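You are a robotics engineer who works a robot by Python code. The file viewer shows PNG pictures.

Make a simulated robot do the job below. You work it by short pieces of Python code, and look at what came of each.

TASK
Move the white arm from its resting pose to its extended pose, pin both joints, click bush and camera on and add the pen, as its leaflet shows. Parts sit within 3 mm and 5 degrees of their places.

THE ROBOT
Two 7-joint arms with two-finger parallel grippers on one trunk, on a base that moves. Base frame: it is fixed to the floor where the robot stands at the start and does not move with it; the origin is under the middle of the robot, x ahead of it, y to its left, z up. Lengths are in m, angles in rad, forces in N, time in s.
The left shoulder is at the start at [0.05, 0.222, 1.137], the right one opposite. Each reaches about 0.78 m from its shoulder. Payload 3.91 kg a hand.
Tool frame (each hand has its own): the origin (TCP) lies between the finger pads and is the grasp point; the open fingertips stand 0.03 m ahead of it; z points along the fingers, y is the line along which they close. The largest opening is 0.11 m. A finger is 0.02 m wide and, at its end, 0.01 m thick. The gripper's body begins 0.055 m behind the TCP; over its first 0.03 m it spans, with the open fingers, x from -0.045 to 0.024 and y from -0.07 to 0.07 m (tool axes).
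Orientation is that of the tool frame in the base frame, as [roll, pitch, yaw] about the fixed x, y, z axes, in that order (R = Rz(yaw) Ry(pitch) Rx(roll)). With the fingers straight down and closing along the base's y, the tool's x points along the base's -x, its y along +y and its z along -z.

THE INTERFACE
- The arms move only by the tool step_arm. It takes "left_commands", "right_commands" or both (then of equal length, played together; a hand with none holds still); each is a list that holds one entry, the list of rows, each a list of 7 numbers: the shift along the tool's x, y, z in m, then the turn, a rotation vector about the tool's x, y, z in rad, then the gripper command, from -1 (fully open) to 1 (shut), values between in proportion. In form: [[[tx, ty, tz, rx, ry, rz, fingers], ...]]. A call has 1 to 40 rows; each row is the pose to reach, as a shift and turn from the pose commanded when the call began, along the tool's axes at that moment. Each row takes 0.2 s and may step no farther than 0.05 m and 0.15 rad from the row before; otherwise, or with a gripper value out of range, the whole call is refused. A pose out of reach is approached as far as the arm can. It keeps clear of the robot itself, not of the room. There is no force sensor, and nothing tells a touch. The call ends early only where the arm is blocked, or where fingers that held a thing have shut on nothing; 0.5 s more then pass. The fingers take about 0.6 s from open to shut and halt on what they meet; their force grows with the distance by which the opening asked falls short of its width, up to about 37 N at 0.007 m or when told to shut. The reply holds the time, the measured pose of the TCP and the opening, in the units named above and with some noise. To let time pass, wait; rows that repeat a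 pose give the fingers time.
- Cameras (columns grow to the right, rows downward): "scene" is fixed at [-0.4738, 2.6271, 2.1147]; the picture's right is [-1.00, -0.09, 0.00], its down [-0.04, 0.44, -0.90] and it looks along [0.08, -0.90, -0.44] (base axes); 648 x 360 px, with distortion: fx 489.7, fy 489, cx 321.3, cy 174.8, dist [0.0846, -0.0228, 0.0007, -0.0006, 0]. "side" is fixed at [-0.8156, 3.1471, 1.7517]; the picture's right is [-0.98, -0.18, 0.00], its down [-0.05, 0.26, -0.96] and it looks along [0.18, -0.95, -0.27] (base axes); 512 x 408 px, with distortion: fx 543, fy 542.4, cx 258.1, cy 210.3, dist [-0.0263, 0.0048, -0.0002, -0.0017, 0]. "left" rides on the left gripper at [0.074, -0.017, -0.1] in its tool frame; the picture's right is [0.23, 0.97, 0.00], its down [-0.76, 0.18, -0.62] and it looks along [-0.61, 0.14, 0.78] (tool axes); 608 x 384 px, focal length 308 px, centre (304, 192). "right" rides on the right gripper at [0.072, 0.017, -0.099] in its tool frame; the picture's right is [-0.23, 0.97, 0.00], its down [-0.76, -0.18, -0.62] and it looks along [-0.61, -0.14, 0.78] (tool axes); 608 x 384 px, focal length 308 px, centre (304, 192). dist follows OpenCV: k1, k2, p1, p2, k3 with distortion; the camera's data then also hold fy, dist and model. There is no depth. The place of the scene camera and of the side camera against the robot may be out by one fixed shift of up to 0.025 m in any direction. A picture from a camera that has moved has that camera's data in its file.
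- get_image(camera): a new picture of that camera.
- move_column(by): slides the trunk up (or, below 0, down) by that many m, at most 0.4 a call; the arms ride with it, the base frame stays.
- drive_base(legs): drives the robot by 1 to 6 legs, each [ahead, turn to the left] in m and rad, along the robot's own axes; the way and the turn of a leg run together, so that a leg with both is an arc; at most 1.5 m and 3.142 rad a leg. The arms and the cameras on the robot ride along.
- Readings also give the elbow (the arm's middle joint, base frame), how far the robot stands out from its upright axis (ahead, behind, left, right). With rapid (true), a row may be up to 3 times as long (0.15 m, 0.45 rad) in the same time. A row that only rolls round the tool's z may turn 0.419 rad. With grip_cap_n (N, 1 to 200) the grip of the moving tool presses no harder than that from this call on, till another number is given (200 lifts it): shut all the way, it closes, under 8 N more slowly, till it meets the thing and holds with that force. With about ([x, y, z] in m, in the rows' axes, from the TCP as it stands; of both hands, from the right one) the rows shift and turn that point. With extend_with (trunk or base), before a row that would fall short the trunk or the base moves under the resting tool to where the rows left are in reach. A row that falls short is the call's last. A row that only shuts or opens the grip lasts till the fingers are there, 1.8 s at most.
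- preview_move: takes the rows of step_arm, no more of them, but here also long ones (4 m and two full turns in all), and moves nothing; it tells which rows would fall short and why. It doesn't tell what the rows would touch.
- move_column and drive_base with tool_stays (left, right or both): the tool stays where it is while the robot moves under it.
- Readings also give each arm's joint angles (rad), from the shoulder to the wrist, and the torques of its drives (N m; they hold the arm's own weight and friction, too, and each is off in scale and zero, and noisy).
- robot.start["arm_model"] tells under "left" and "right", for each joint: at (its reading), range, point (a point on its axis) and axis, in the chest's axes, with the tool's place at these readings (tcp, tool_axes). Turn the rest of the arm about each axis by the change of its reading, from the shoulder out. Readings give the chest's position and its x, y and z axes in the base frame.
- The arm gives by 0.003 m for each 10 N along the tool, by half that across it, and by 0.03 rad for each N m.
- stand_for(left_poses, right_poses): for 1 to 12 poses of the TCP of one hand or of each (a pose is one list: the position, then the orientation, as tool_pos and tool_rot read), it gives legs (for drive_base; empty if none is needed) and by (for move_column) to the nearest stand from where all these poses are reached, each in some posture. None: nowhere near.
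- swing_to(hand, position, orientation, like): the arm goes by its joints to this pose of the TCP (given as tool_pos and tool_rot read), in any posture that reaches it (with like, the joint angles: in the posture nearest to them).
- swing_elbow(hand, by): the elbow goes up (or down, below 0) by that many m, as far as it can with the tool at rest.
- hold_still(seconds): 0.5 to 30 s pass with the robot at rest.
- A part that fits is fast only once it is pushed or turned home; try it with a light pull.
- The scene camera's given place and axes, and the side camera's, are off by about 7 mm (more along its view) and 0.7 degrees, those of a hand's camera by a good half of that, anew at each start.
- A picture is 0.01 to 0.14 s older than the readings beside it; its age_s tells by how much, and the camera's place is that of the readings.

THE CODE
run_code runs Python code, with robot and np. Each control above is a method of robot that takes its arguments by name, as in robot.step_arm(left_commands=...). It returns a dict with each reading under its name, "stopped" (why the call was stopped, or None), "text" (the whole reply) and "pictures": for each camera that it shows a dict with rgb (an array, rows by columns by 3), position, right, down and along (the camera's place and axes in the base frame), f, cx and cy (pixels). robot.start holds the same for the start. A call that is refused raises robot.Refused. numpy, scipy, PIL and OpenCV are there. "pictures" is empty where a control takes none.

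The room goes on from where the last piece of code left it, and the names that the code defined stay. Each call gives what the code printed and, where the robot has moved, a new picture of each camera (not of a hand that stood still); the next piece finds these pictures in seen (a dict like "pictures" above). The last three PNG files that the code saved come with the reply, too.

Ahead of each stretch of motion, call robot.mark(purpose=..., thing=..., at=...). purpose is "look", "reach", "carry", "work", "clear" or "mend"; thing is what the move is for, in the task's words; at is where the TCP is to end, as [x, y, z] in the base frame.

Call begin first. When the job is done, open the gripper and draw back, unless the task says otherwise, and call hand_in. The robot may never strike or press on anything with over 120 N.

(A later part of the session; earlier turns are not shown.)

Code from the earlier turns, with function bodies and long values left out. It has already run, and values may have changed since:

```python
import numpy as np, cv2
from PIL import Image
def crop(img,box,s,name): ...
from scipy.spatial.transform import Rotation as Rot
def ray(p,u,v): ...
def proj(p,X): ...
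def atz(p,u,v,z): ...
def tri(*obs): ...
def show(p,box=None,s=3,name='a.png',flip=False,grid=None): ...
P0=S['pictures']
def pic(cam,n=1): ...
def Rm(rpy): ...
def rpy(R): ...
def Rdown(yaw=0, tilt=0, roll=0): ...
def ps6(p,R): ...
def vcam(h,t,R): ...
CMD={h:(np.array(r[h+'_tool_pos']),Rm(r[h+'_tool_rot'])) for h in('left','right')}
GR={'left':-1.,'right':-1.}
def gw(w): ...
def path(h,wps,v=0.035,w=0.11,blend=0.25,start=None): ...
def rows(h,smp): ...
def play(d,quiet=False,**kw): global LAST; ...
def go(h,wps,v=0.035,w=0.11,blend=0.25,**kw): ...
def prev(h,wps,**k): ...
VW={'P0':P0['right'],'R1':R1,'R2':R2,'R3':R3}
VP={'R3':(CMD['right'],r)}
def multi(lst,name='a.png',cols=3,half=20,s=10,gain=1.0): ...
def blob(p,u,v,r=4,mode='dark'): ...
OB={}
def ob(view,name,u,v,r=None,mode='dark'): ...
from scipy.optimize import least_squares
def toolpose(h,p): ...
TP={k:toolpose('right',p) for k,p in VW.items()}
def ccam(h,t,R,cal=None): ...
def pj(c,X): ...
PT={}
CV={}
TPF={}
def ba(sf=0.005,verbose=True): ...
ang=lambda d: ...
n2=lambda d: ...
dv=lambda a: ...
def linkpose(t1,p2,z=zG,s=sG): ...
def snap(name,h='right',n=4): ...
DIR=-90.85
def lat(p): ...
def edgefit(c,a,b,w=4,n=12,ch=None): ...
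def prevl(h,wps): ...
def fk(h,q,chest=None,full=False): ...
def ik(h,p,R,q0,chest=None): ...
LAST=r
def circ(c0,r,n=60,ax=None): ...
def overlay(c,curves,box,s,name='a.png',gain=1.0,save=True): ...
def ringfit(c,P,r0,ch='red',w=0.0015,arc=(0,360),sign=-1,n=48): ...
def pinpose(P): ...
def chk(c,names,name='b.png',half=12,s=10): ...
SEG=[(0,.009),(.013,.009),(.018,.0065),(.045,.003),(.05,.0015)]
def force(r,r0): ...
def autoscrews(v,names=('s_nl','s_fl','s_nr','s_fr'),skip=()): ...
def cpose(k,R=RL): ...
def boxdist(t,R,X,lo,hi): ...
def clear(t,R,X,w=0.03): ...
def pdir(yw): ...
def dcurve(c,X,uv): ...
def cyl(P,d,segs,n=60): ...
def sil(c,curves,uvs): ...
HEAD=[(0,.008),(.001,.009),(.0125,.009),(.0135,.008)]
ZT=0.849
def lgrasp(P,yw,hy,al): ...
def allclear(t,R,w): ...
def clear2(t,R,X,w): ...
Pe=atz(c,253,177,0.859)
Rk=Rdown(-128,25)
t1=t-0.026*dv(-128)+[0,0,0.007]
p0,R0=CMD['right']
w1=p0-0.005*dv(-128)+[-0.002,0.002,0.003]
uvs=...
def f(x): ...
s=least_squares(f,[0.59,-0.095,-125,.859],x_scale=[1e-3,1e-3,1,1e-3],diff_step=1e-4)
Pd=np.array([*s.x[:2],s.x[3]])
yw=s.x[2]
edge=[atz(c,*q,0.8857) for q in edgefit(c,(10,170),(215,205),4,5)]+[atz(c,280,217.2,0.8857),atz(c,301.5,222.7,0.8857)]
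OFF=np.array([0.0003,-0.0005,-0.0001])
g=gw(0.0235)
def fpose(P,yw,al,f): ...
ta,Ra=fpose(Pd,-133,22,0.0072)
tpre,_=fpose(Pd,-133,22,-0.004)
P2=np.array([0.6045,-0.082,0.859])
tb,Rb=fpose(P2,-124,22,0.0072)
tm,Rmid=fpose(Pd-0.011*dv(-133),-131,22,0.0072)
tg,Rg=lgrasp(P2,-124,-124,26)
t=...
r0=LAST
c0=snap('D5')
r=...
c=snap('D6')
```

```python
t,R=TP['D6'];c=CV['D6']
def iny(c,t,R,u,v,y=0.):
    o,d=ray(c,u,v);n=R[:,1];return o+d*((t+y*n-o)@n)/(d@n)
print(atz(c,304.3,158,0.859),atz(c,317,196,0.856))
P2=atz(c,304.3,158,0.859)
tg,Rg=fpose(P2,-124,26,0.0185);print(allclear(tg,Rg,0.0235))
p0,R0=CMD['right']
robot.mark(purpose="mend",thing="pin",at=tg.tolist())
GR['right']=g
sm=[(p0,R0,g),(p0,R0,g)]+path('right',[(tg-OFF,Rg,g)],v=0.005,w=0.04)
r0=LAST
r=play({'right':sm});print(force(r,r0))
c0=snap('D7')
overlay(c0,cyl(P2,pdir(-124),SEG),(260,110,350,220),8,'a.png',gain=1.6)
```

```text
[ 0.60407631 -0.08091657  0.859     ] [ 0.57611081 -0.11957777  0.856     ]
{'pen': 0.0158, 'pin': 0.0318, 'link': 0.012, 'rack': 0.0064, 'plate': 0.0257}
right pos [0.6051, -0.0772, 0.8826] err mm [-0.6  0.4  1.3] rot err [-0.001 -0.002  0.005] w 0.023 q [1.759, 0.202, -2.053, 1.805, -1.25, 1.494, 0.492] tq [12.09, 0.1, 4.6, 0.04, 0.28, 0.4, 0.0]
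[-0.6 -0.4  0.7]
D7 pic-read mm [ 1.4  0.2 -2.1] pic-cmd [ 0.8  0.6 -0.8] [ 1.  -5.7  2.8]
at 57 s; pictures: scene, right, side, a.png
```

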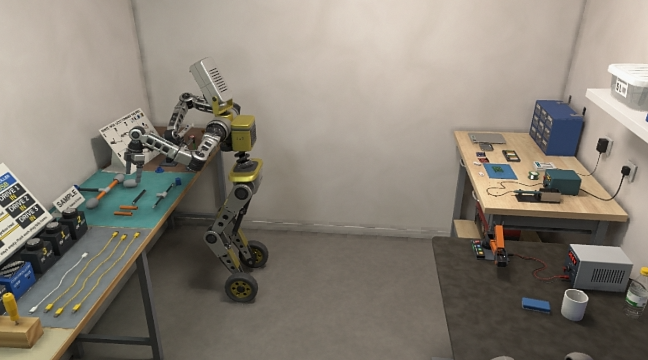

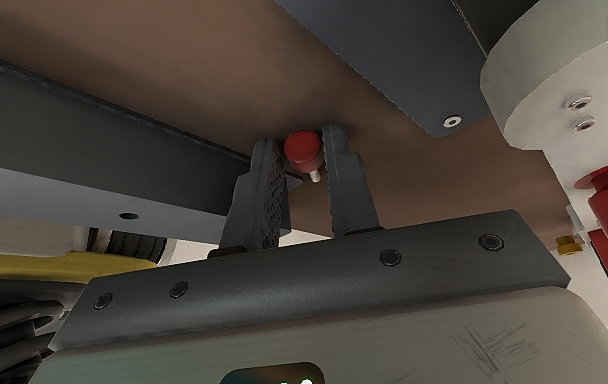

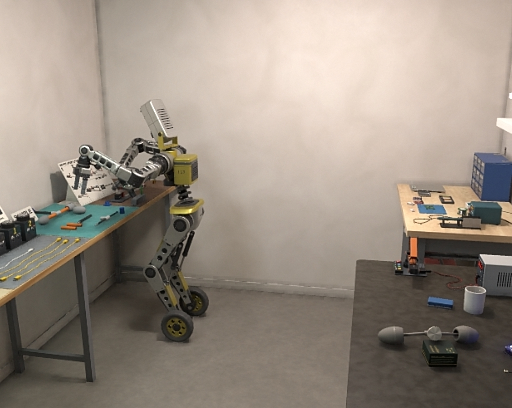

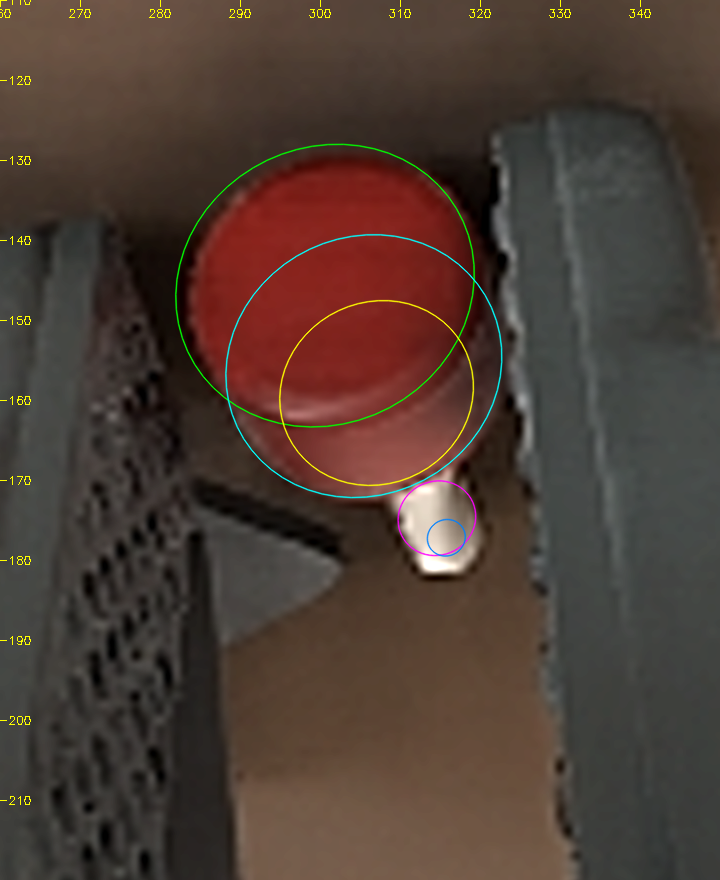

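```python
p0,R0=CMD['right']
r=play({'right':[(p0,R0,1.)]},grip_cap_n=13)
c0=snap('D8')
up=p0+[0.003,0.004,0.022];print(allclear(up+OFF,R0,0.017))
robot.mark(purpose="mend",thing="pin",at=up.tolist())
r=go('right',[(up,R0,1.)],v=0.01)
c=snap('D9')
Image.fromarray(np.hstack([overlay(x,[],(270,120,335,195),9,gain=1.6,save=False) for x in(c0,c)])).save('a.png')
```

```text
right pos [0.6052, -0.0772, 0.8825] err mm [-0.5  0.4  1.2] rot err [-0.001 -0.003  0.003] w 0.0164 q [1.759, 0.202, -2.053, 1.805, -1.25, 1.496, 0.492] tq [11.85, 0.34, 4.46, -0.18, 0.19, 0.35, 0.04]
D8 pic-read mm [ 1.4  0.1 -2.1] pic-cmd [ 0.9  0.6 -0.9] [ 0.3 -5.7  2.9]
{'pen': 0.0209, 'pin': 0.0402, 'link': 0.0341, 'rack': 0.012, 'plate': 0.0319}
right pos [0.6081, -0.0736, 0.9047] err mm [-0.6  0.   1.4] rot err [-0.001 -0.005  0.003] w 0.0164 q [1.796, 0.204, -2.018, 1.803, -1.21, 1.534, 0.487] tq [12.05, 0.22, 4.49, -0.61, 0.25, 0.42, -0.05]
D9 pic-read mm [ 0.5  0.6 -1.2] pic-cmd [-0.1  0.6  0.2] [ 0.5 -5.9  3.7]
at 60 s; pictures: scene, right, side, a.png
```

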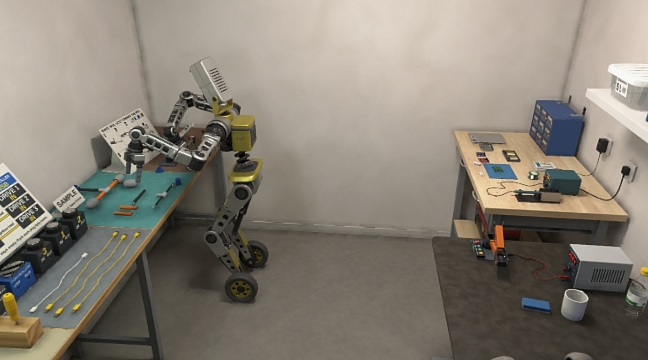

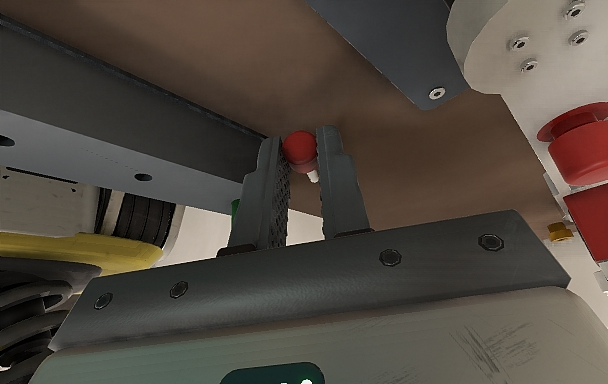

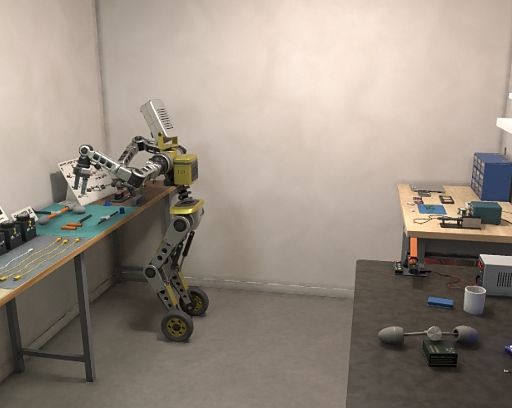

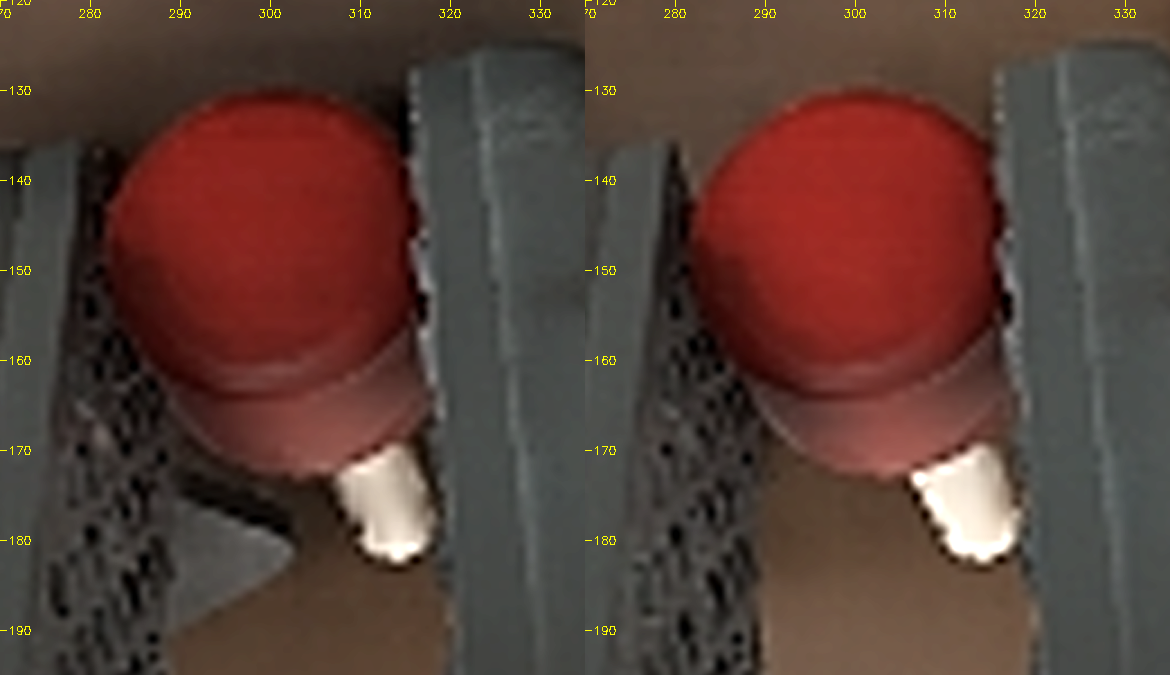

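```python
ob('D9','s_nr',437,93);ob('D9','rhB',144,177.5);ob('D8','s_nr',452,121.6);ob('D8','rhB',128.7,216)
ob('D9','A1',*np.mean([(574.5,11),(519,43.5),(579.5,38),(529,66.5)],0))
multi([(VW[k[0]],*v) for k,v in OB.items() if k[0] in('D8','D9') and k[1]!='A1']+[(c,*q) for q in [(574.5,11),(519,43.5),(579.5,38),(529,66.5)]],'b.png',8,12,6,1.3)
ba(verbose=False)
tc=ccam('right',np.zeros(3),np.eye(3));tc['rgb']=VW['D9']['rgb']
t8,R8=TPF['D8'];print('OFF',t8-VP['D8'][0][0],TPF['D9'][0]-CMD['right'][0])
SHAFT=[(.02,.003),(.046,.003),(.0508,.002)]
uh=[(301,130),(293,131.7),(286.5,136.3),(282.5,143),(281.7,148),(283.5,156),(289,165),(295,170.7),(303,172.8),(315,166.5),(310,131.6),(315,135)]
us=[(307.8,175),(310,180),(313.5,182.3),(316.5,181),(318.3,177),(316.6,171.5)]
def pinmodel(x): return np.array([x[0],x[1],x[2]]),np.array([-np.sin(x[3])*np.cos(x[4]),np.sin(x[4]),np.cos(x[3])*np.cos(x[4])])
def f(x):
    P,d=pinmodel(x)
    return np.r_[np.array(sil(tc,cyl(P,d,HEAD),uh))/.4,np.array(sil(tc,cyl(P,d,SHAFT),us))/.4,x[1]/.0003,x[4]/.005,((t8+R8@P)[2]-.859)/.0007]
s=least_squares(f,[0.005,0.0001,0.022,0.97,0.001],x_scale=[1e-3,1e-3,1e-3,.02,.02],jac=lambda x:np.stack([(f(x+h*e)-f(x-h*e))/(2*h) for h,e in zip([5e-5]*3+[1e-3]*2,np.eye(5))],1))
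pT,pD=pinmodel(s.x);print(s.x,np.degrees(s.x[3:]),s.fun.round(1),'tip z',(t8+R8@(pT+.0508*pD)))
overlay(tc,cyl(pT,pD,HEAD[1:3]+SHAFT[1:]),(270,120,335,195),10,'a.png',1.6)
al=np.degrees(s.x[3]);RI=Rdown(-90,-al);print(RI@pD)
H2=PT['A1']+0.1472*dv(DIR);H2[2]=PT['w1_0'][2];print(H2,atz(CV['H1'],446.3,215.4,H2[2]))
tipT=pT+0.0508*pD
hov=H2+[0,-0.012,0.016]-RI@tipT;print(hov)
p0,R0=CMD['right']
wps=[((0.622,-0.07,0.975),Rdown(-118,20),1.),((0.665,-0.125,1.05),Rdown(-100,-12),1.),(hov+[-0.003,0.012,0.018],Rdown(-91,-al+8),1.),(hov,RI,1.)]
sm=path('right',wps,v=0.02,w=0.085)
link2=np.array([PT['A1']+s*dv(DIR)+l*dv(DIR+90)+[0,0,0.049] for s in np.arange(0.135,.41,.005) for l in(-.013,0,.013)])
for p,R,_ in sm[::2]+[(H2-[0,0,.031]-RI@tipT,RI,1)]: print(p.round(3),allclear(p,R,.017),'l2',round(clear2(p,R,link2,.017),3),'tip',(p+R@tipT).round(3))
pr=robot.preview_move(right_commands=[rows('right',sm+[(H2-[0,0,.031]-RI@tipT,RI,1.)])]);print(pr['text'],len(sm))
q=np.array(LAST['right_joint angles'])
for p,R,_ in sm[::3]+[(H2-[0,0,.031]-RI@tipT,RI,1)]:
    q,e=ik('right',p,R,q);pts=fk('right',q,full=True)[2];print(q.round(2),pts[3].round(2),pts[5].round(2))
```

```text
cost 51.6 n 182 cal [ 7.1  2.2 -6.1 -6.2  0.9  7.1  0.4 -0.3 -0.6] sd [0.4 0.3 0.9 1.7 1.7 1.4 2.5 0.2 0.9]
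  res H1 pinB [0. 1.]
OFF [ 0.00046635 -0.00021267  0.00038413] [-0.00004512  0.00055914  0.00014221]
[ 0.00552897 -0.00012808  0.02299631  0.97669988 -0.00837607] [55.96078084 -0.47991318] [ 0.8  0.4  0.2  0.3  0.6  0.1 -0.2 -0.5 -1.2  2.5 -0.4 -1.6  0.9 -0.4 -1.1  1.1  0.4  0.5 -0.4 -1.7 -0.6] tip z [ 0.57496729 -0.12357363  0.85137489]
[-0.00837597  0.         -0.99996492]
[ 0.69590181 -0.2119122   0.95697969] [ 0.69636726 -0.21275396  0.95697969]
[ 0.69645539 -0.24606309  1.03206872]
[ 0.61  -0.073  0.91 ] {'pen': 0.0213, 'pin': 0.0451, 'link': 0.0418, 'rack': 0.0133, 'plate': 0.0348} l2 0.091 tip [ 0.579 -0.119  0.88 ]
[ 0.617 -0.071  0.946] {'pen': 0.0269, 'pin': 0.0615, 'link': 0.0486, 'rack': 0.0413, 'plate': 0.0607} l2 0.104 tip [ 0.589 -0.117  0.913]
[ 0.625 -0.075  0.979] {'pen': 0.0488, 'pin': 0.0581, 'link': 0.0551, 'rack': 0.0731, 'plate': 0.0907} l2 0.111 tip [ 0.602 -0.12   0.941]
[ 0.637 -0.089  1.   ] {'pen': 0.0626, 'pin': 0.0571, 'link': 0.0674, 'rack': 0.0975, 'plate': 0.112} l2 0.098 tip [ 0.619 -0.129  0.956]
[ 0.648 -0.103  1.02 ] {'pen': 0.0805, 'pin': 0.0666, 'link': 0.0835, 'rack': 0.1198, 'plate': 0.1334} l2 0.09 tip [ 0.636 -0.138  0.969]
[ 0.659 -0.12   1.037] {'pen': 0.0966, 'pin': 0.0801, 'link': 0.098, 'rack': 0.1401, 'plate': 0.149} l2 0.085 tip [ 0.652 -0.149  0.981]
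[ 0.668 -0.142  1.047] {'pen': 0.1127, 'pin': 0.0908, 'link': 0.107, 'rack': 0.1563, 'plate': 0.1584} l2 0.079 tip [ 0.664 -0.162  0.987]
[ 0.676 -0.169  1.05 ] {'pen': 0.1303, 'pin': 0.1004, 'link': 0.1103, 'rack': 0.1697, 'plate': 0.1643} l2 0.069 tip [ 0.674 -0.178  0.988]
[ 0.684 -0.198  1.05 ] {'pen': 0.1504, 'pin': 0.1129, 'link': 0.1117, 'rack': 0.1841, 'plate': 0.1715} l2 0.063 tip [ 0.683 -0.197  0.987]
[ 0.691 -0.226  1.05 ] {'pen': 0.1728, 'pin': 0.1294, 'link': 0.1169, 'rack': 0.2012, 'plate': 0.1828} l2 0.064 tip [ 0.691 -0.215  0.988]
[ 0.696 -0.243  1.036] {'pen': 0.1841, 'pin': 0.1311, 'link': 0.1097, 'rack': 0.2033, 'plate': 0.1793} l2 0.053 tip [ 0.695 -0.223  0.976]
[ 0.696 -0.234  0.985] {'pen': 0.1746, 'pin': 0.0941, 'link': 0.0598, 'rack': 0.1708, 'plate': 0.1326} l2 0.002 tip [ 0.696 -0.212  0.926]
every row is in reach 22
[ 1.81  0.21 -2.01  1.8  -1.2   1.54  0.47] [ 0.62 -0.27  1.2 ] [ 0.65 -0.01  1.08]
[ 1.91  0.27 -1.92  1.85 -1.17  1.59  0.38] [ 0.61 -0.29  1.23] [ 0.65 -0.01  1.14]
[ 1.97  0.46 -1.83  1.94 -1.21  1.53  0.21] [ 0.59 -0.34  1.24] [ 0.65 -0.06  1.19]
[ 1.98  0.68 -1.75  2.01 -1.23  1.45 -0.03] [ 0.55 -0.4   1.23] [ 0.65 -0.12  1.22]
[ 1.93  0.91 -1.68  2.02 -1.2   1.35 -0.31] [ 0.52 -0.45  1.2 ] [ 0.66 -0.2   1.23]
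[ 1.84  1.13 -1.63  1.97 -1.06  1.26 -0.66] [ 0.47 -0.48  1.17] [ 0.67 -0.28  1.21]
[ 1.72  1.27 -1.59  1.84 -0.82  1.24 -1.05] [ 0.44 -0.5   1.15] [ 0.69 -0.36  1.18]
[ 1.6   1.31 -1.59  1.74 -0.63  1.22 -1.32] [ 0.43 -0.51  1.14] [ 0.7  -0.4   1.14]
[ 1.51  1.28 -1.64  1.75 -0.64  1.11 -1.41] [ 0.43 -0.5   1.13] [ 0.7  -0.39  1.09]
at 60 s; pictures: scene, side, b.png, a.png
```

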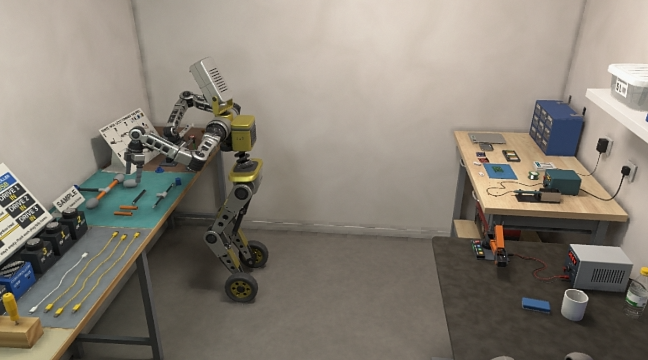

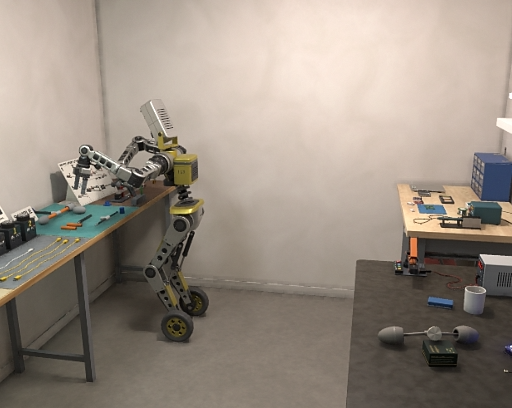

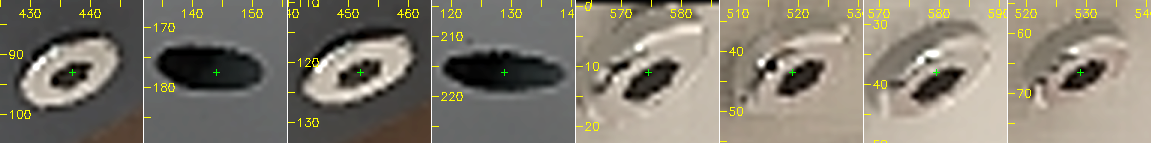

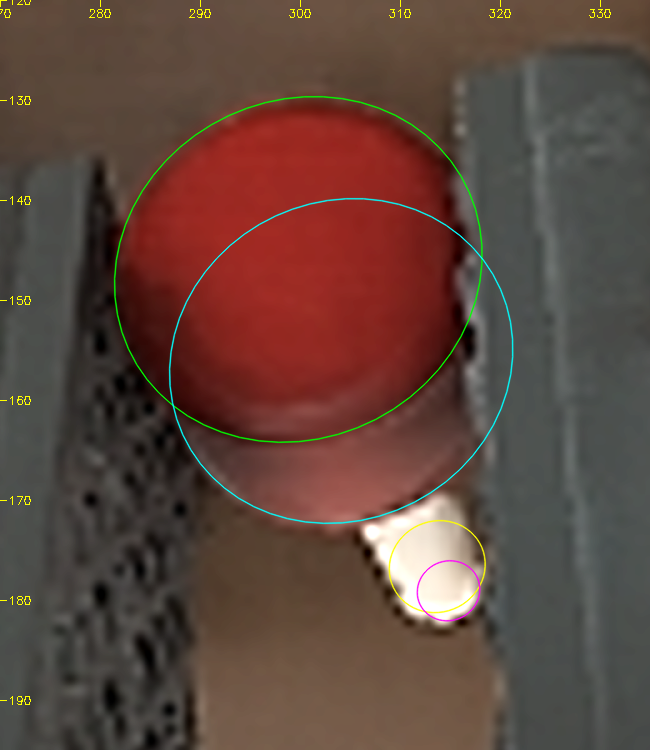

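```python
OFF=np.array([0.0002,0.0,0.0001])
hov=H2+[0.007,0.012,0.016]-RI@tipT
print(pj(ccam('right',hov,RI),[H2,PT['h1']+[0,0,.019],PT['A1']]))
wps=[((0.622,-0.07,0.975),Rdown(-118,20),1.),((0.667,-0.12,1.05),Rdown(-100,-12),1.),(hov+[-0.005,0.012,0.016],Rdown(-91,-al+8),1.),(hov-OFF,RI,1.)]
robot.mark(purpose="carry",thing="pin",at=(H2-[0,0,.031]-RI@tipT).tolist())
r=go('right',wps,v=0.02,w=0.085)
c=snap('E1')
overlay(c,[circ(H2,.0103),circ(H2,.0035)],(265,115,345,240),8,'a.png',1.2)
```

```text
[[310.94343041 205.02037404]
 [302.48152768 104.3934517 ]
 [300.03394154  70.08887332]]
right pos [0.7041, -0.2223, 1.0337] err mm [ 0.8 -0.2  1.7] rot err [ 0.     0.004 -0.005] w 0.0164 q [1.532, 1.258, -1.517, 1.754, -0.67, 1.178, -1.253] tq [9.38, 0.87, 5.64, 0.44, 0.75, -0.35, 0.02]
E1 pic-read mm [ 0.7  0.8 -0.1] pic-cmd [1.6 0.6 1.6] [ 1.5  4.2 -3. ]
at 64 s; pictures: scene, right, side, a.png
```

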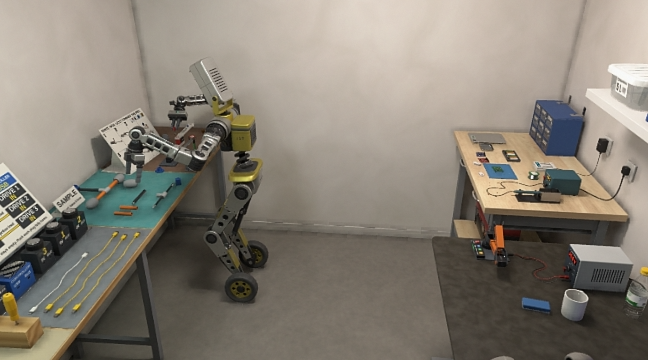

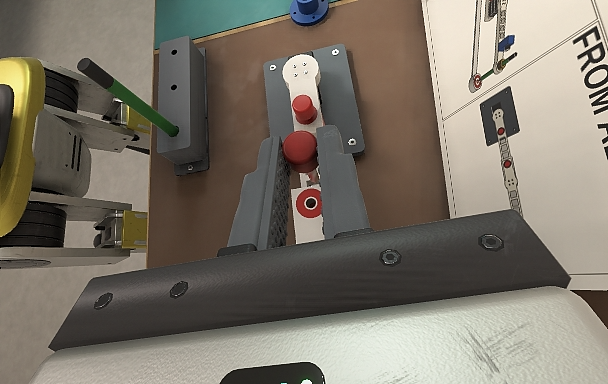

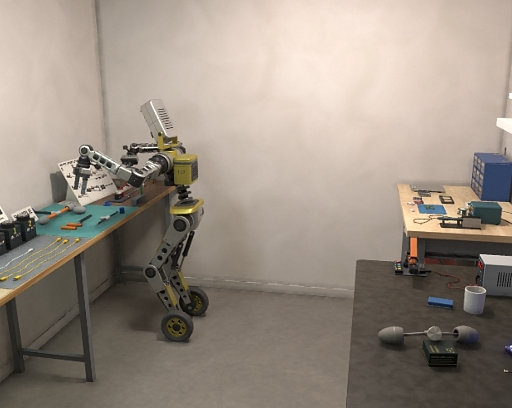

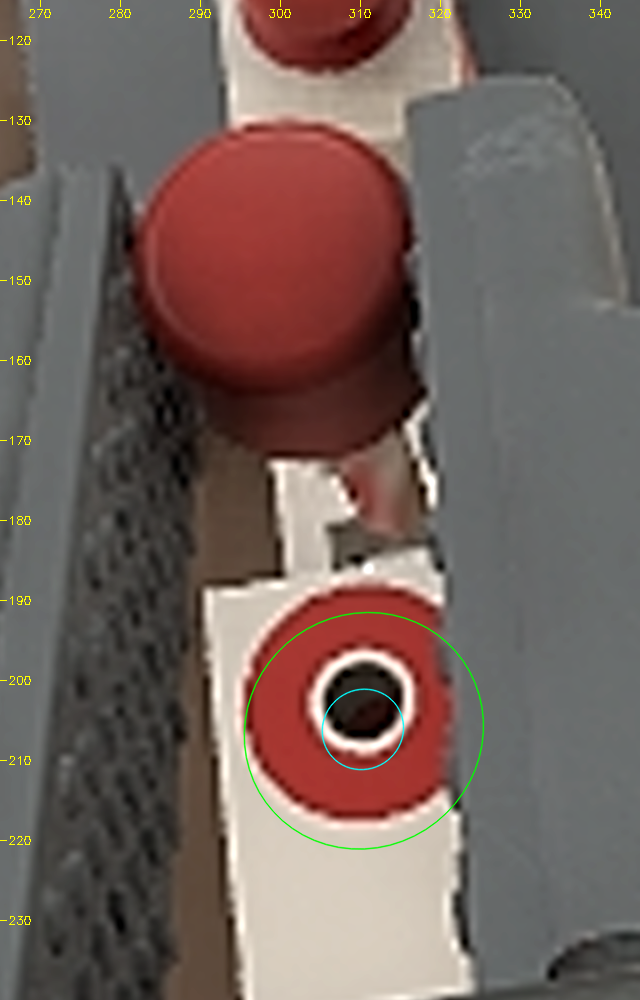

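```python
P,rr,e=ringfit(c,atz(c,310.3,202.6,H2[2]),0.0103,arc=(55,305));print(P,rr,e,pj(c,P));OB[('E1','h2')]=tuple(pj(c,P))
for n,q in dict(s_nl=(273,67),s_fl=(335,52),s_fr=(352,142.3)).items(): ob('E1',n,*q,2.6)
ob('E1','rhA',174.3,52,5);ob('E1','rhB',174,87,5);ob('E1','pen',84,65.5)
ob('E1','A1',*np.mean([blob(c,*q,3) for q in[(295.5,66.5),(304.5,64),(297,73.5),(306.5,71.5)]],0))
multi([(VW[k[0]],*v) for k,v in OB.items() if k[0]=='E1'],'b.png',4,12,10,1.1)
ba(verbose=False)
t,R=TPF['E1'];print('OFF',t-CMD['right'][0],Rot.from_matrix(R@RI.T).as_rotvec(),'h2',PT['h2'],'h1',PT['h1'],PT['w1_0'][2],n2(PT['h2']-PT['A1']),ang(PT['h2']-PT['A1']))
c=CV['E1'];H2=atz(c,*OB[('E1','h2')],(PT['h2'][2]+PT['w1_0'][2])/2)
print(H2,'tip-hole',((t+R@tipT-H2)*1000).round(1),R@pD)
```

```text
[ 0.6962586  -0.20947787  0.95697969] 0.010369660787979554 0.06834808144390823 [310.34242824 202.63654024]
cost 74.2 n 197 cal [ 7.   2.6 -6.9 -7.4 -0.9  5.5 -0.8 -0.3 -1.6] sd [0.4 0.3 0.8 1.6 1.4 1.3 2.4 0.2 0.8]
  res H1 pinB [0.  1.1]
  res P0 pen [-1.2  0.8]
  res E1 s_nl [-0.5 -1.5]
  res E1 s_fl [-0.5 -1.4]
  res E1 s_fr [0.1 1. ]
OFF [ 0.00078603 -0.0005253   0.0015945 ] [ 0.00125429  0.00397527 -0.0030626 ] h2 [ 0.69599475 -0.21143186  0.95870913] h1 [ 0.69752389 -0.11493568  0.90862319] 0.9576073778366415 0.14651846407964034 -90.8812118175245
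[ 0.69591126 -0.21128212  0.95815825] tip-hole [ 7.4 10.9 16.3] [-0.01234905  0.00128596 -0.99992292]
at 64 s; pictures: b.png
```

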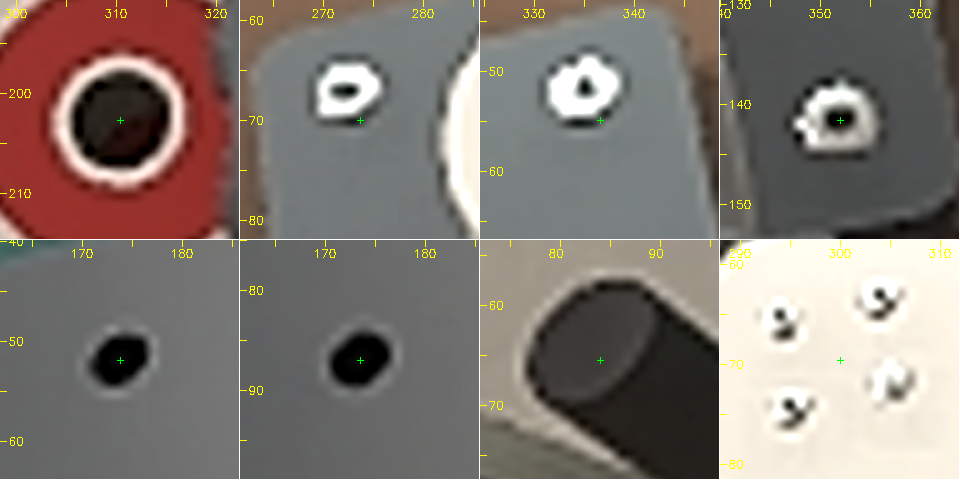

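```python
ob('E1','s_nl',272.2,67);ob('E1','s_fl',335.1,51.6);ob('E1','pen',83,63.5);ob('E1','A1',299.6,68.6)
ba(verbose=False)
tc=ccam('right',np.zeros(3),np.eye(3));t8,R8=TPF['D8'];zt_=PT['d_top'][2]
def f(x):
    P,d=pinmodel(x)
    return np.r_[np.array(sil(tc,cyl(P,d,HEAD),uh))/.4,np.array(sil(tc,cyl(P,d,SHAFT),us))/.4,x[1]/.0003,x[4]/.005,((t8+R8@P)[2]-zt_)/.0007]
s=least_squares(f,s.x,x_scale=[1e-3,1e-3,1e-3,.02,.02],jac=lambda x:np.stack([(f(x+h*e)-f(x-h*e))/(2*h) for h,e in zip([5e-5]*3+[1e-3]*2,np.eye(5))],1))
pT,pD=pinmodel(s.x);tipT=pT+.0508*pD;print(s.x,np.degrees(s.x[3:]),zt_)
t,R=TPF['E1'];print('OFF',t-CMD['right'][0],Rot.from_matrix(R@RI.T).as_rotvec(),'h2',PT['h2'],'h1',PT['h1'],PT['w1_0'][2],n2(PT['h2']-PT['A1']),ang(PT['h2']-PT['A1']),ang(PT['h1']-PT['A1']))
c=CV['E1'];H2=atz(c,*OB[('E1','h2')],(PT['h2'][2]+PT['w1_0'][2])/2)
print(H2,'tip-hole',((t+R@tipT-H2)*1000).round(1),R@pD)
overlay(c,[circ(H2,.0035),circ(H2-[0,0,.012],.0035),circ(H2-[0,0,.0135],.0035)],(298,190,323,215),30,'a.png',3.5)
```

```text
cost 54.6 n 197 cal [ 7.1  2.3 -7.3 -6.5  0.6  7.2  0.1 -0.3 -1.8] sd [0.4 0.2 0.9 1.6 1.4 1.3 2.4 0.2 0.8]
  res H1 pinB [0. 1.]
[ 0.00547695 -0.00011777  0.02175978  0.97694017 -0.00860903] [55.97454861 -0.49326091] 0.8602265617752368
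OFF [ 0.00079534 -0.00057086  0.00109787] [ 0.00044462  0.00498974 -0.00290822] h2 [ 0.69603468 -0.21178684  0.95872228] h1 [ 0.69753398 -0.11443933  0.90928584] 0.9582493003970867 0.14732158343138058 -90.86969615237878 -90.84499587012729
[ 0.69595117 -0.21173772  0.95848579] tip-hole [ 7.3 10.2 16.2] [-0.01359835  0.0002366  -0.99990751]
at 64 s; pictures: a.png
```

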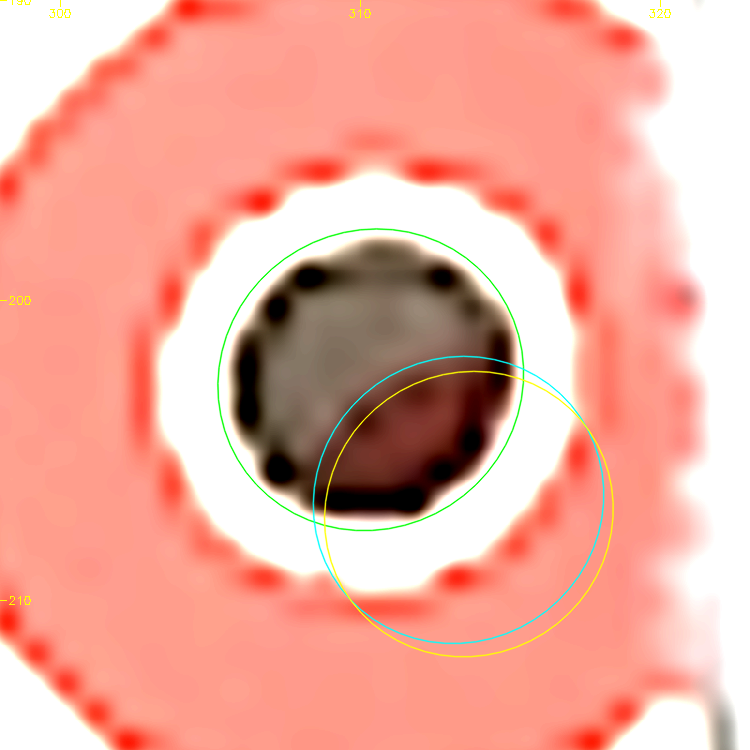

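```python
p0,R0=CMD['right']
RI2=Rot.from_rotvec([0,-0.009,0]).as_matrix()@R0
tipc=p0+R0@tipT+[-0.0073,-0.0102,-0.014]
robot.mark(purpose="carry",thing="pin",at=(tipc-RI2@tipT-[0,0,0.033]).tolist())
r=go('right',[(tipc-RI2@tipT,RI2,1.)],v=0.008)
c=snap('E2')
for n in('s_nl','s_fl'): ob('E2',n,*blob(c,*pj(c,PT[n]),6,'bright'))
for n in('rhA','rhB'): ob('E2',n,*blob(c,*pj(c,PT[n]),6,'dark'))
ba(verbose=False);c=CV['E2'];t,R=TPF['E2'];H2=PT['h2'].copy()
print('OFF',t-CMD['right'][0],'tip-hole',((t+R@tipT-H2)*1000).round(1),R@pD)
Image.fromarray(np.hstack([overlay(c,cv,(285,155,330,210),13,gain=1.3,save=False) for cv in([circ(H2,.0103),circ(H2,.0035)]+cyl(t+R@pT,R@pD,SHAFT[2:]),[])])).save('a.png')
```

```text
right pos [0.6949, -0.2322, 1.0186] err mm [-0.5  0.1  0.6] rot err [-0.001  0.006 -0.   ] w 0.0164 q [1.497, 1.3, -1.522, 1.773, -0.67, 1.168, -1.306] tq [8.58, 0.89, 5.8, 0.2, 0.81, -0.25, -0.04]
E2 pic-read mm [ 1.4 -1.6  0. ] pic-cmd [ 0.9 -1.6  0.7] [-0.7  3.9 -3.1]
cost 55.1 n 205 cal [ 7.1  2.3 -7.1 -6.3  0.6  7.3 -0.  -0.3 -1.6] sd [0.4 0.2 0.8 1.6 1.3 1.3 2.3 0.2 0.7]
  res H1 pinB [0. 1.]
OFF [ 0.00033144 -0.00056549  0.00096687] tip-hole [-0.5  0.   2. ] [-0.0046353  -0.00024507 -0.99998923]
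at 65 s; pictures: scene, right, side, a.png
```

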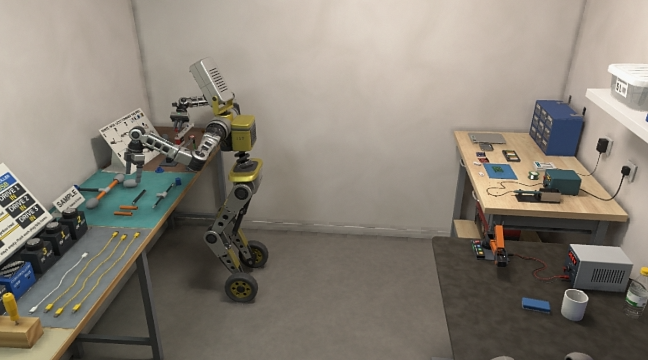

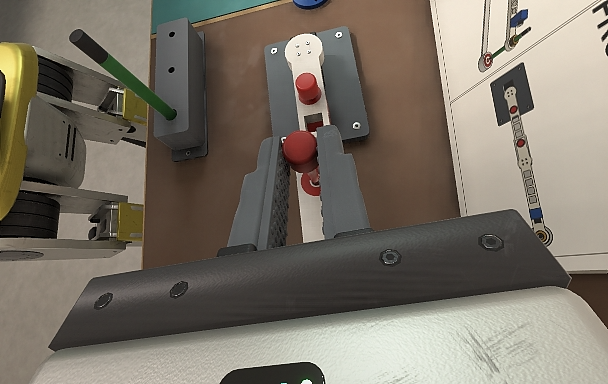

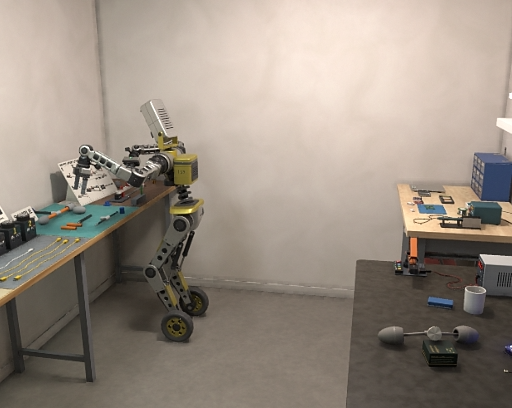

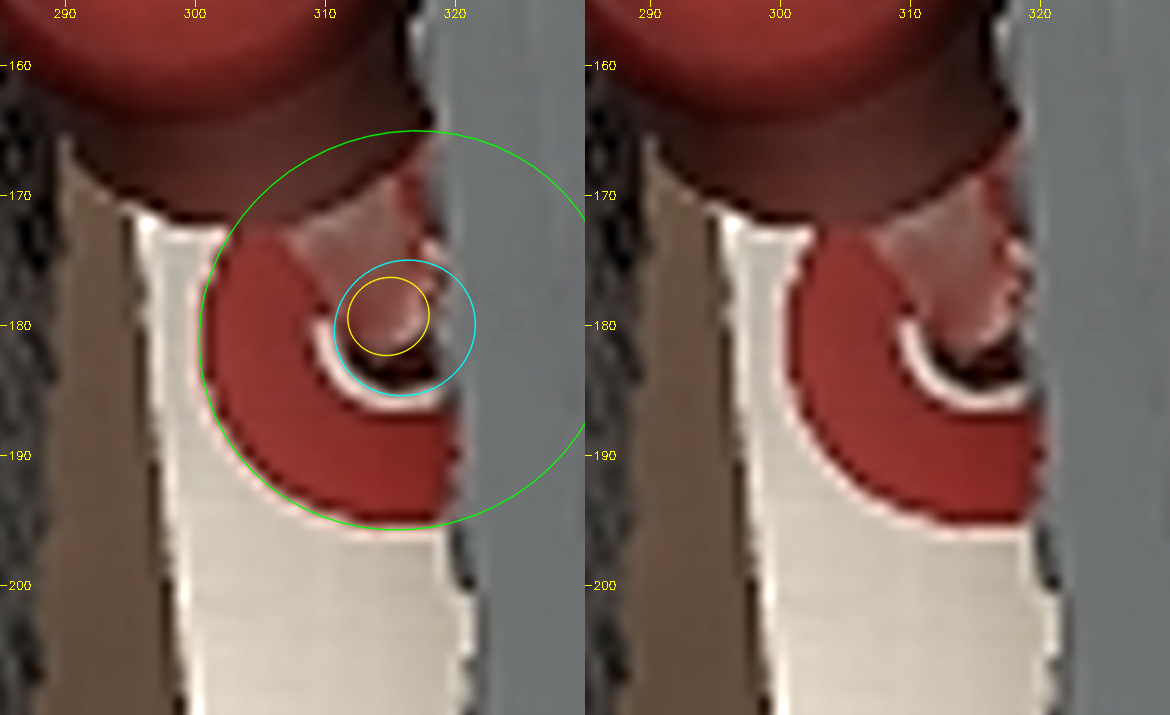

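```python
r0=LAST
p0=CMD['right'][0]+[0.0005,0,0]
r=play({'right':[(p0-[0,0,d/1000],RI2,1.) for d in(1,3,5.5,8.5,12,15,18,21,23)]});print(force(r,r0))
c=snap('E3')
Image.fromarray(np.hstack([overlay(x,[],(275,120,330,205),10,gain=1.3,save=False) for x in(CV['E2'],c)])).save('a.png')
```

```text
right pos [0.6949, -0.2315, 0.9963] err mm [-1.   0.8  1.3] rot err [-0.001  0.005 -0.002] w 0.0164 q [1.447, 1.295, -1.536, 1.768, -0.675, 1.133, -1.358] tq [8.5, 0.74, 5.66, 0.32, 0.78, -0.24, -0.03]
[-0.   0.4 -0.4]
E3 pic-read mm [ 1.2 -1.7  0.4] pic-cmd [ 0.2 -1.   1.7] [ 0.1  4.6 -4.4]
at 68 s; pictures: scene, right, side, a.png
```

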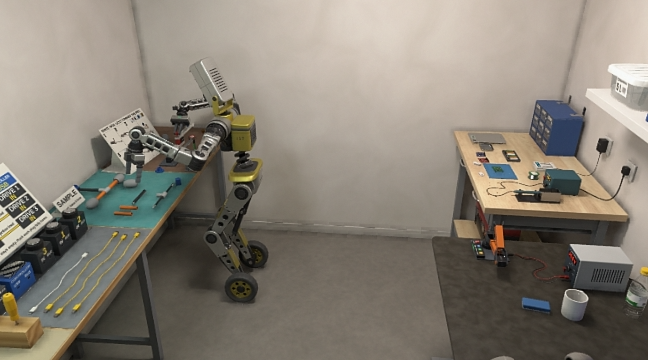

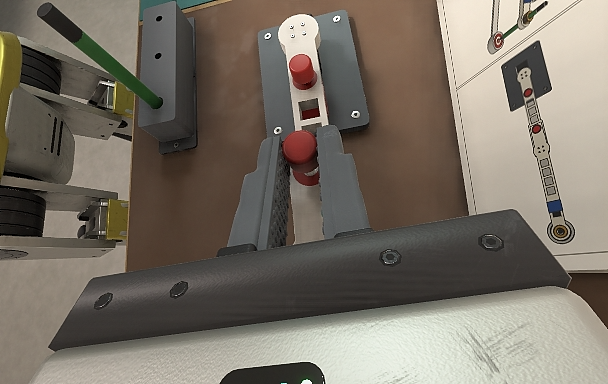

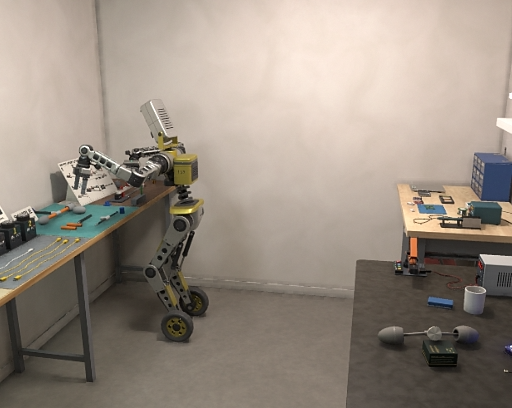

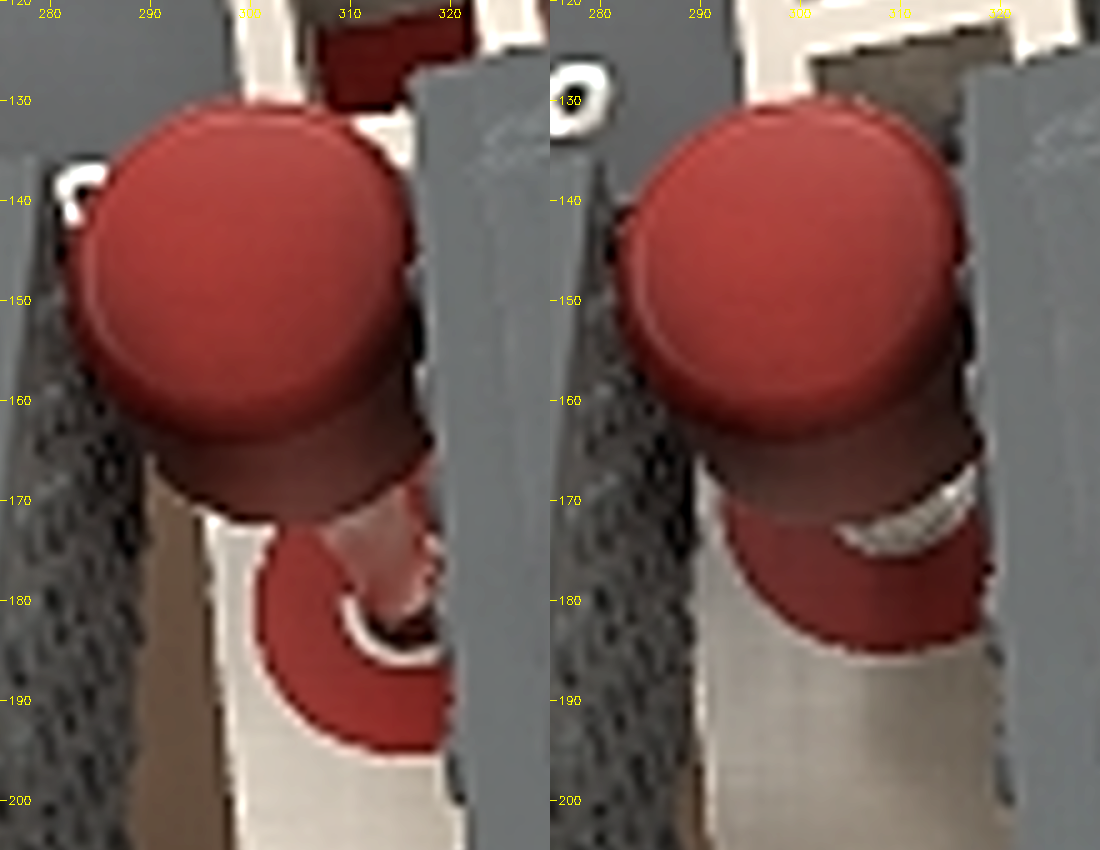

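```python
r0=LAST
p0=CMD['right'][0]
robot.mark(purpose="work",thing="pin",at=(p0-[0,0,0.0105]).tolist())
r=play({'right':[(p0-[0,0,d/1000],RI2,1.) for d in(3,6,9,11,12.3)]});print(force(r,r0))
c=snap('E4')
overlay(c,[circ(H2,.0103),circ(H2+[0,0,.0182],.009)],(275,120,330,205),10,'a.png',gain=1.3)
# the blue camera, from the left hand's start picture, corrected on the known pins
L0=dict(P0['left'])
kn=[(PT['pinA'],(246.8,136.2)),(PT['pinB'],(198.2,126)),(PT['A1'],(166.3,223)),(PT['s_nl'],(217.7,185.3)),(PT['s_fl'],(214.3,223)),(PT['rs'],(275,120))]
def lc(x):
    W=Rot.from_rotvec(x[3:]).as_matrix()@np.stack([L0['right'],L0['down'],L0['along']],1)
    return dict(position=L0['position']+x[:3],right=W[:,0],down=W[:,1],along=W[:,2],f=307.7,cx=303.5,cy=191.5,rgb=L0['rgb'])
sl=least_squares(lambda x:np.r_[np.ravel([(pj(lc(x),X)-uv)/.5 for X,uv in kn]),x[:3]/.005,x[3:]/.007],np.zeros(6),x_scale=1e-3);print(sl.x,sl.fun.round(1))
Lc=lc(sl.x)
b0,b1_=atz(Lc,403,137.5,0.850),atz(Lc,421,134.5,0.850);print('bottom',b0,b1_,n2(b1_-b0),ang(b0-b1_))
for z in(0.885,0.89,0.895):
    a,b,cc=atz(Lc,410.5,151.8,z),atz(Lc,430,149,z),atz(Lc,410.5,171,z);print(z,a,b,cc,n2(a-b),n2(cc-a),ang(a-b),ang(cc-a))
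```

```text
right pos [0.6947, -0.2328, 0.9839] err mm [-1.2 -0.5  1.2] rot err [-0.001  0.005 -0.002] w 0.0164 q [1.421, 1.29, -1.543, 1.763, -0.677, 1.115, -1.386] tq [7.92, 0.9, 5.67, 0.69, 0.58, -0.23, -0.09]
[ 0.   0.2 -1. ]
E4 pic-read mm [ 2.4 -0.   1.5] pic-cmd [ 1.2 -0.6  2.7] [ 1.8  3.5 -3.7]
[ 0.00406762 -0.00041356 -0.00877582  0.00149138 -0.0028068  -0.00296361] [-0.5 -0.1  0.7 -0.7  0.4  0.2 -0.  -0.6 -0.3  0.3 -0.5  0.9  0.8 -0.1 -1.8  0.2 -0.4 -0.4]
bottom [0.53952463 0.21267219 0.85      ] [0.53049377 0.23307003 0.85      ] 0.022307577646774285 -66.11929938471926
0.885 [0.53937293 0.21254554 0.885     ] [0.53072492 0.23324314 0.885     ] [0.56494376 0.22458877 0.885     ] 0.022431644406924182 0.028264935351297756 -67.32352683573474 25.219267015821632
0.89 [0.53686187 0.20988197 0.89      ] [0.52835191 0.23024917 0.89      ] [0.56202451 0.22173295 0.89      ] 0.022073567895241644 0.02781374197153816 -67.32352683573474 25.21926701582173
0.895 [0.5343508 0.2072184 0.895    ] [0.52597889 0.22725521 0.895     ] [0.55910526 0.21887713 0.895     ] 0.02171549138355908 0.027362548591778408 -67.32352683573471 25.219267015821714
at 69 s; pictures: scene, right, side, a.png
```

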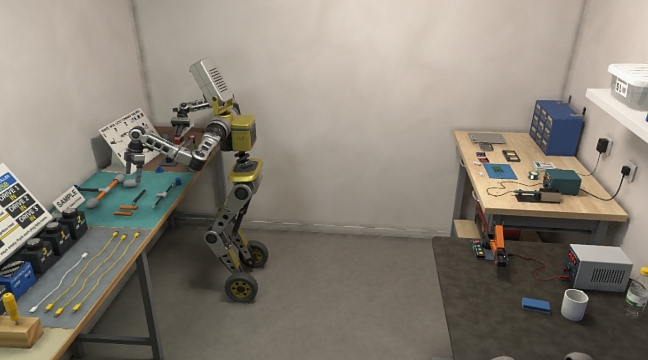

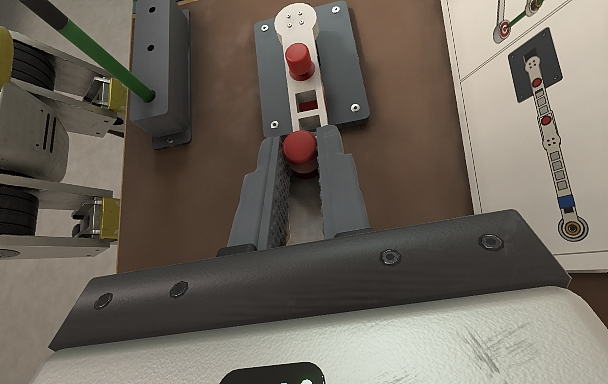

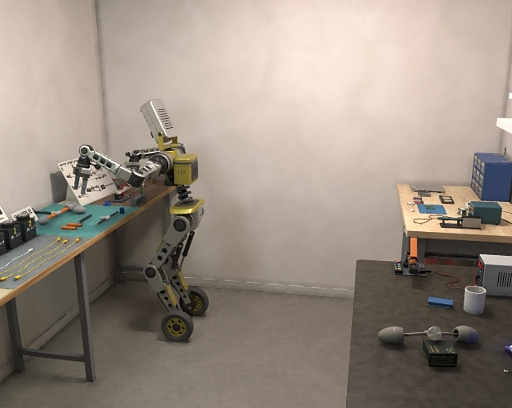

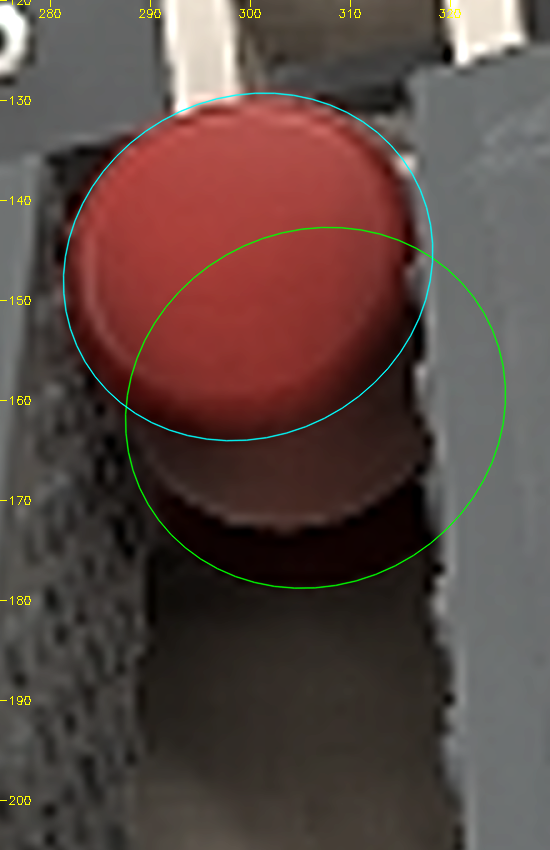

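```python
p0,R0=CMD['right'];g=gw(0.036)
RB=Rdown(-70,0);B=PT['bush'].copy();print(B)
hov=np.array([B[0]-0.003,B[1]+0.008,B[2]+0.065])
a=p0+[0,-0.008,0.03]
GR['right']=g
sm=path('right',[((0.675,-0.36,1.055),Rdown(-84,-34),gw(0.042)),((0.645,-0.53,1.01),Rdown(-73,-6),gw(0.05)),(hov,RB,gw(0.052))],start=(a,R0))
link2=np.array([PT['A1']+s*dv(DIR)+l*dv(DIR+90)+[0,0,0.049] for s in np.arange(0.135,.412,.005) for l in(-.019,0,.019)]+[PT['A1']+.335*dv(DIR)+[0,0,.062]])
print([round(clear2(p,R,link2,.05),3) for p,R,_ in sm])
pr=robot.preview_move(right_commands=[rows('right',[(a,R0,g)]+sm)]);print(pr['text'])
if 'every row' in pr['text']:
    robot.mark(purpose="clear",thing="pin",at=a.tolist())
    r=play({'right':[(p0,R0,g),(p0,R0,g),(p0+(a-p0)*.2,R0,g),(p0+(a-p0)*.55,R0,g),(a,R0,g)]})
    c0=snap('E5')
    robot.mark(purpose="reach",thing="bush",at=[B[0],B[1],B[2]+0.018])
    r=play({'right':sm})
    c=snap('B1')
    q=pj(c,B)
    overlay(c,[B],(int(q[0])-45,int(q[1])-55,int(q[0])+45,int(q[1])+40),10,'a.png',1.5)
    overlay(c0,[circ(H2,.0103),circ(H2+[0,0,.0182],.009)],(275,140,345,225),9,'b.png',gain=1.3)
```

```text
[ 0.64834765 -0.56786669  0.87349014]
[np.float64(0.033), np.float64(0.04), np.float64(0.05), np.float64(0.057), np.float64(0.058), np.float64(0.041), np.float64(0.04), np.float64(0.036), np.float64(0.032), np.float64(0.035), np.float64(0.049), np.float64(0.059), np.float64(0.056)]
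every row is in reach
right pos [0.6949, -0.2404, 1.0138] err mm [-1.  -0.1  1.1] rot err [-0.001  0.006 -0.   ] w 0.0361 q [1.517, 1.309, -1.562, 1.759, -0.656, 1.173, -1.34] tq [9.09, 0.93, 6.02, 0.78, 0.82, -0.31, 0.02]
E5 pic-read mm [ 1.6  0.2 -0.6] pic-cmd [0.5 0.1 0.5] [-0.   4.3 -3. ]
right pos [0.6451, -0.5583, 0.9409] err mm [-0.2  1.6  2.4] rot err [-0.     0.001 -0.001] w 0.0518 q [1.499, 1.541, -1.52, 1.47, -1.571, 1.55, -1.99] tq [6.26, 1.52, 5.49, 0.6, 0.06, -0.07, 0.01]
B1 pic-read mm [ 0.3 -1.5 -2. ] pic-cmd [0.  0.1 0.5] [ 3.3  1.9 -1.7]
at 73 s; pictures: scene, right, side, a.png, b.png
```

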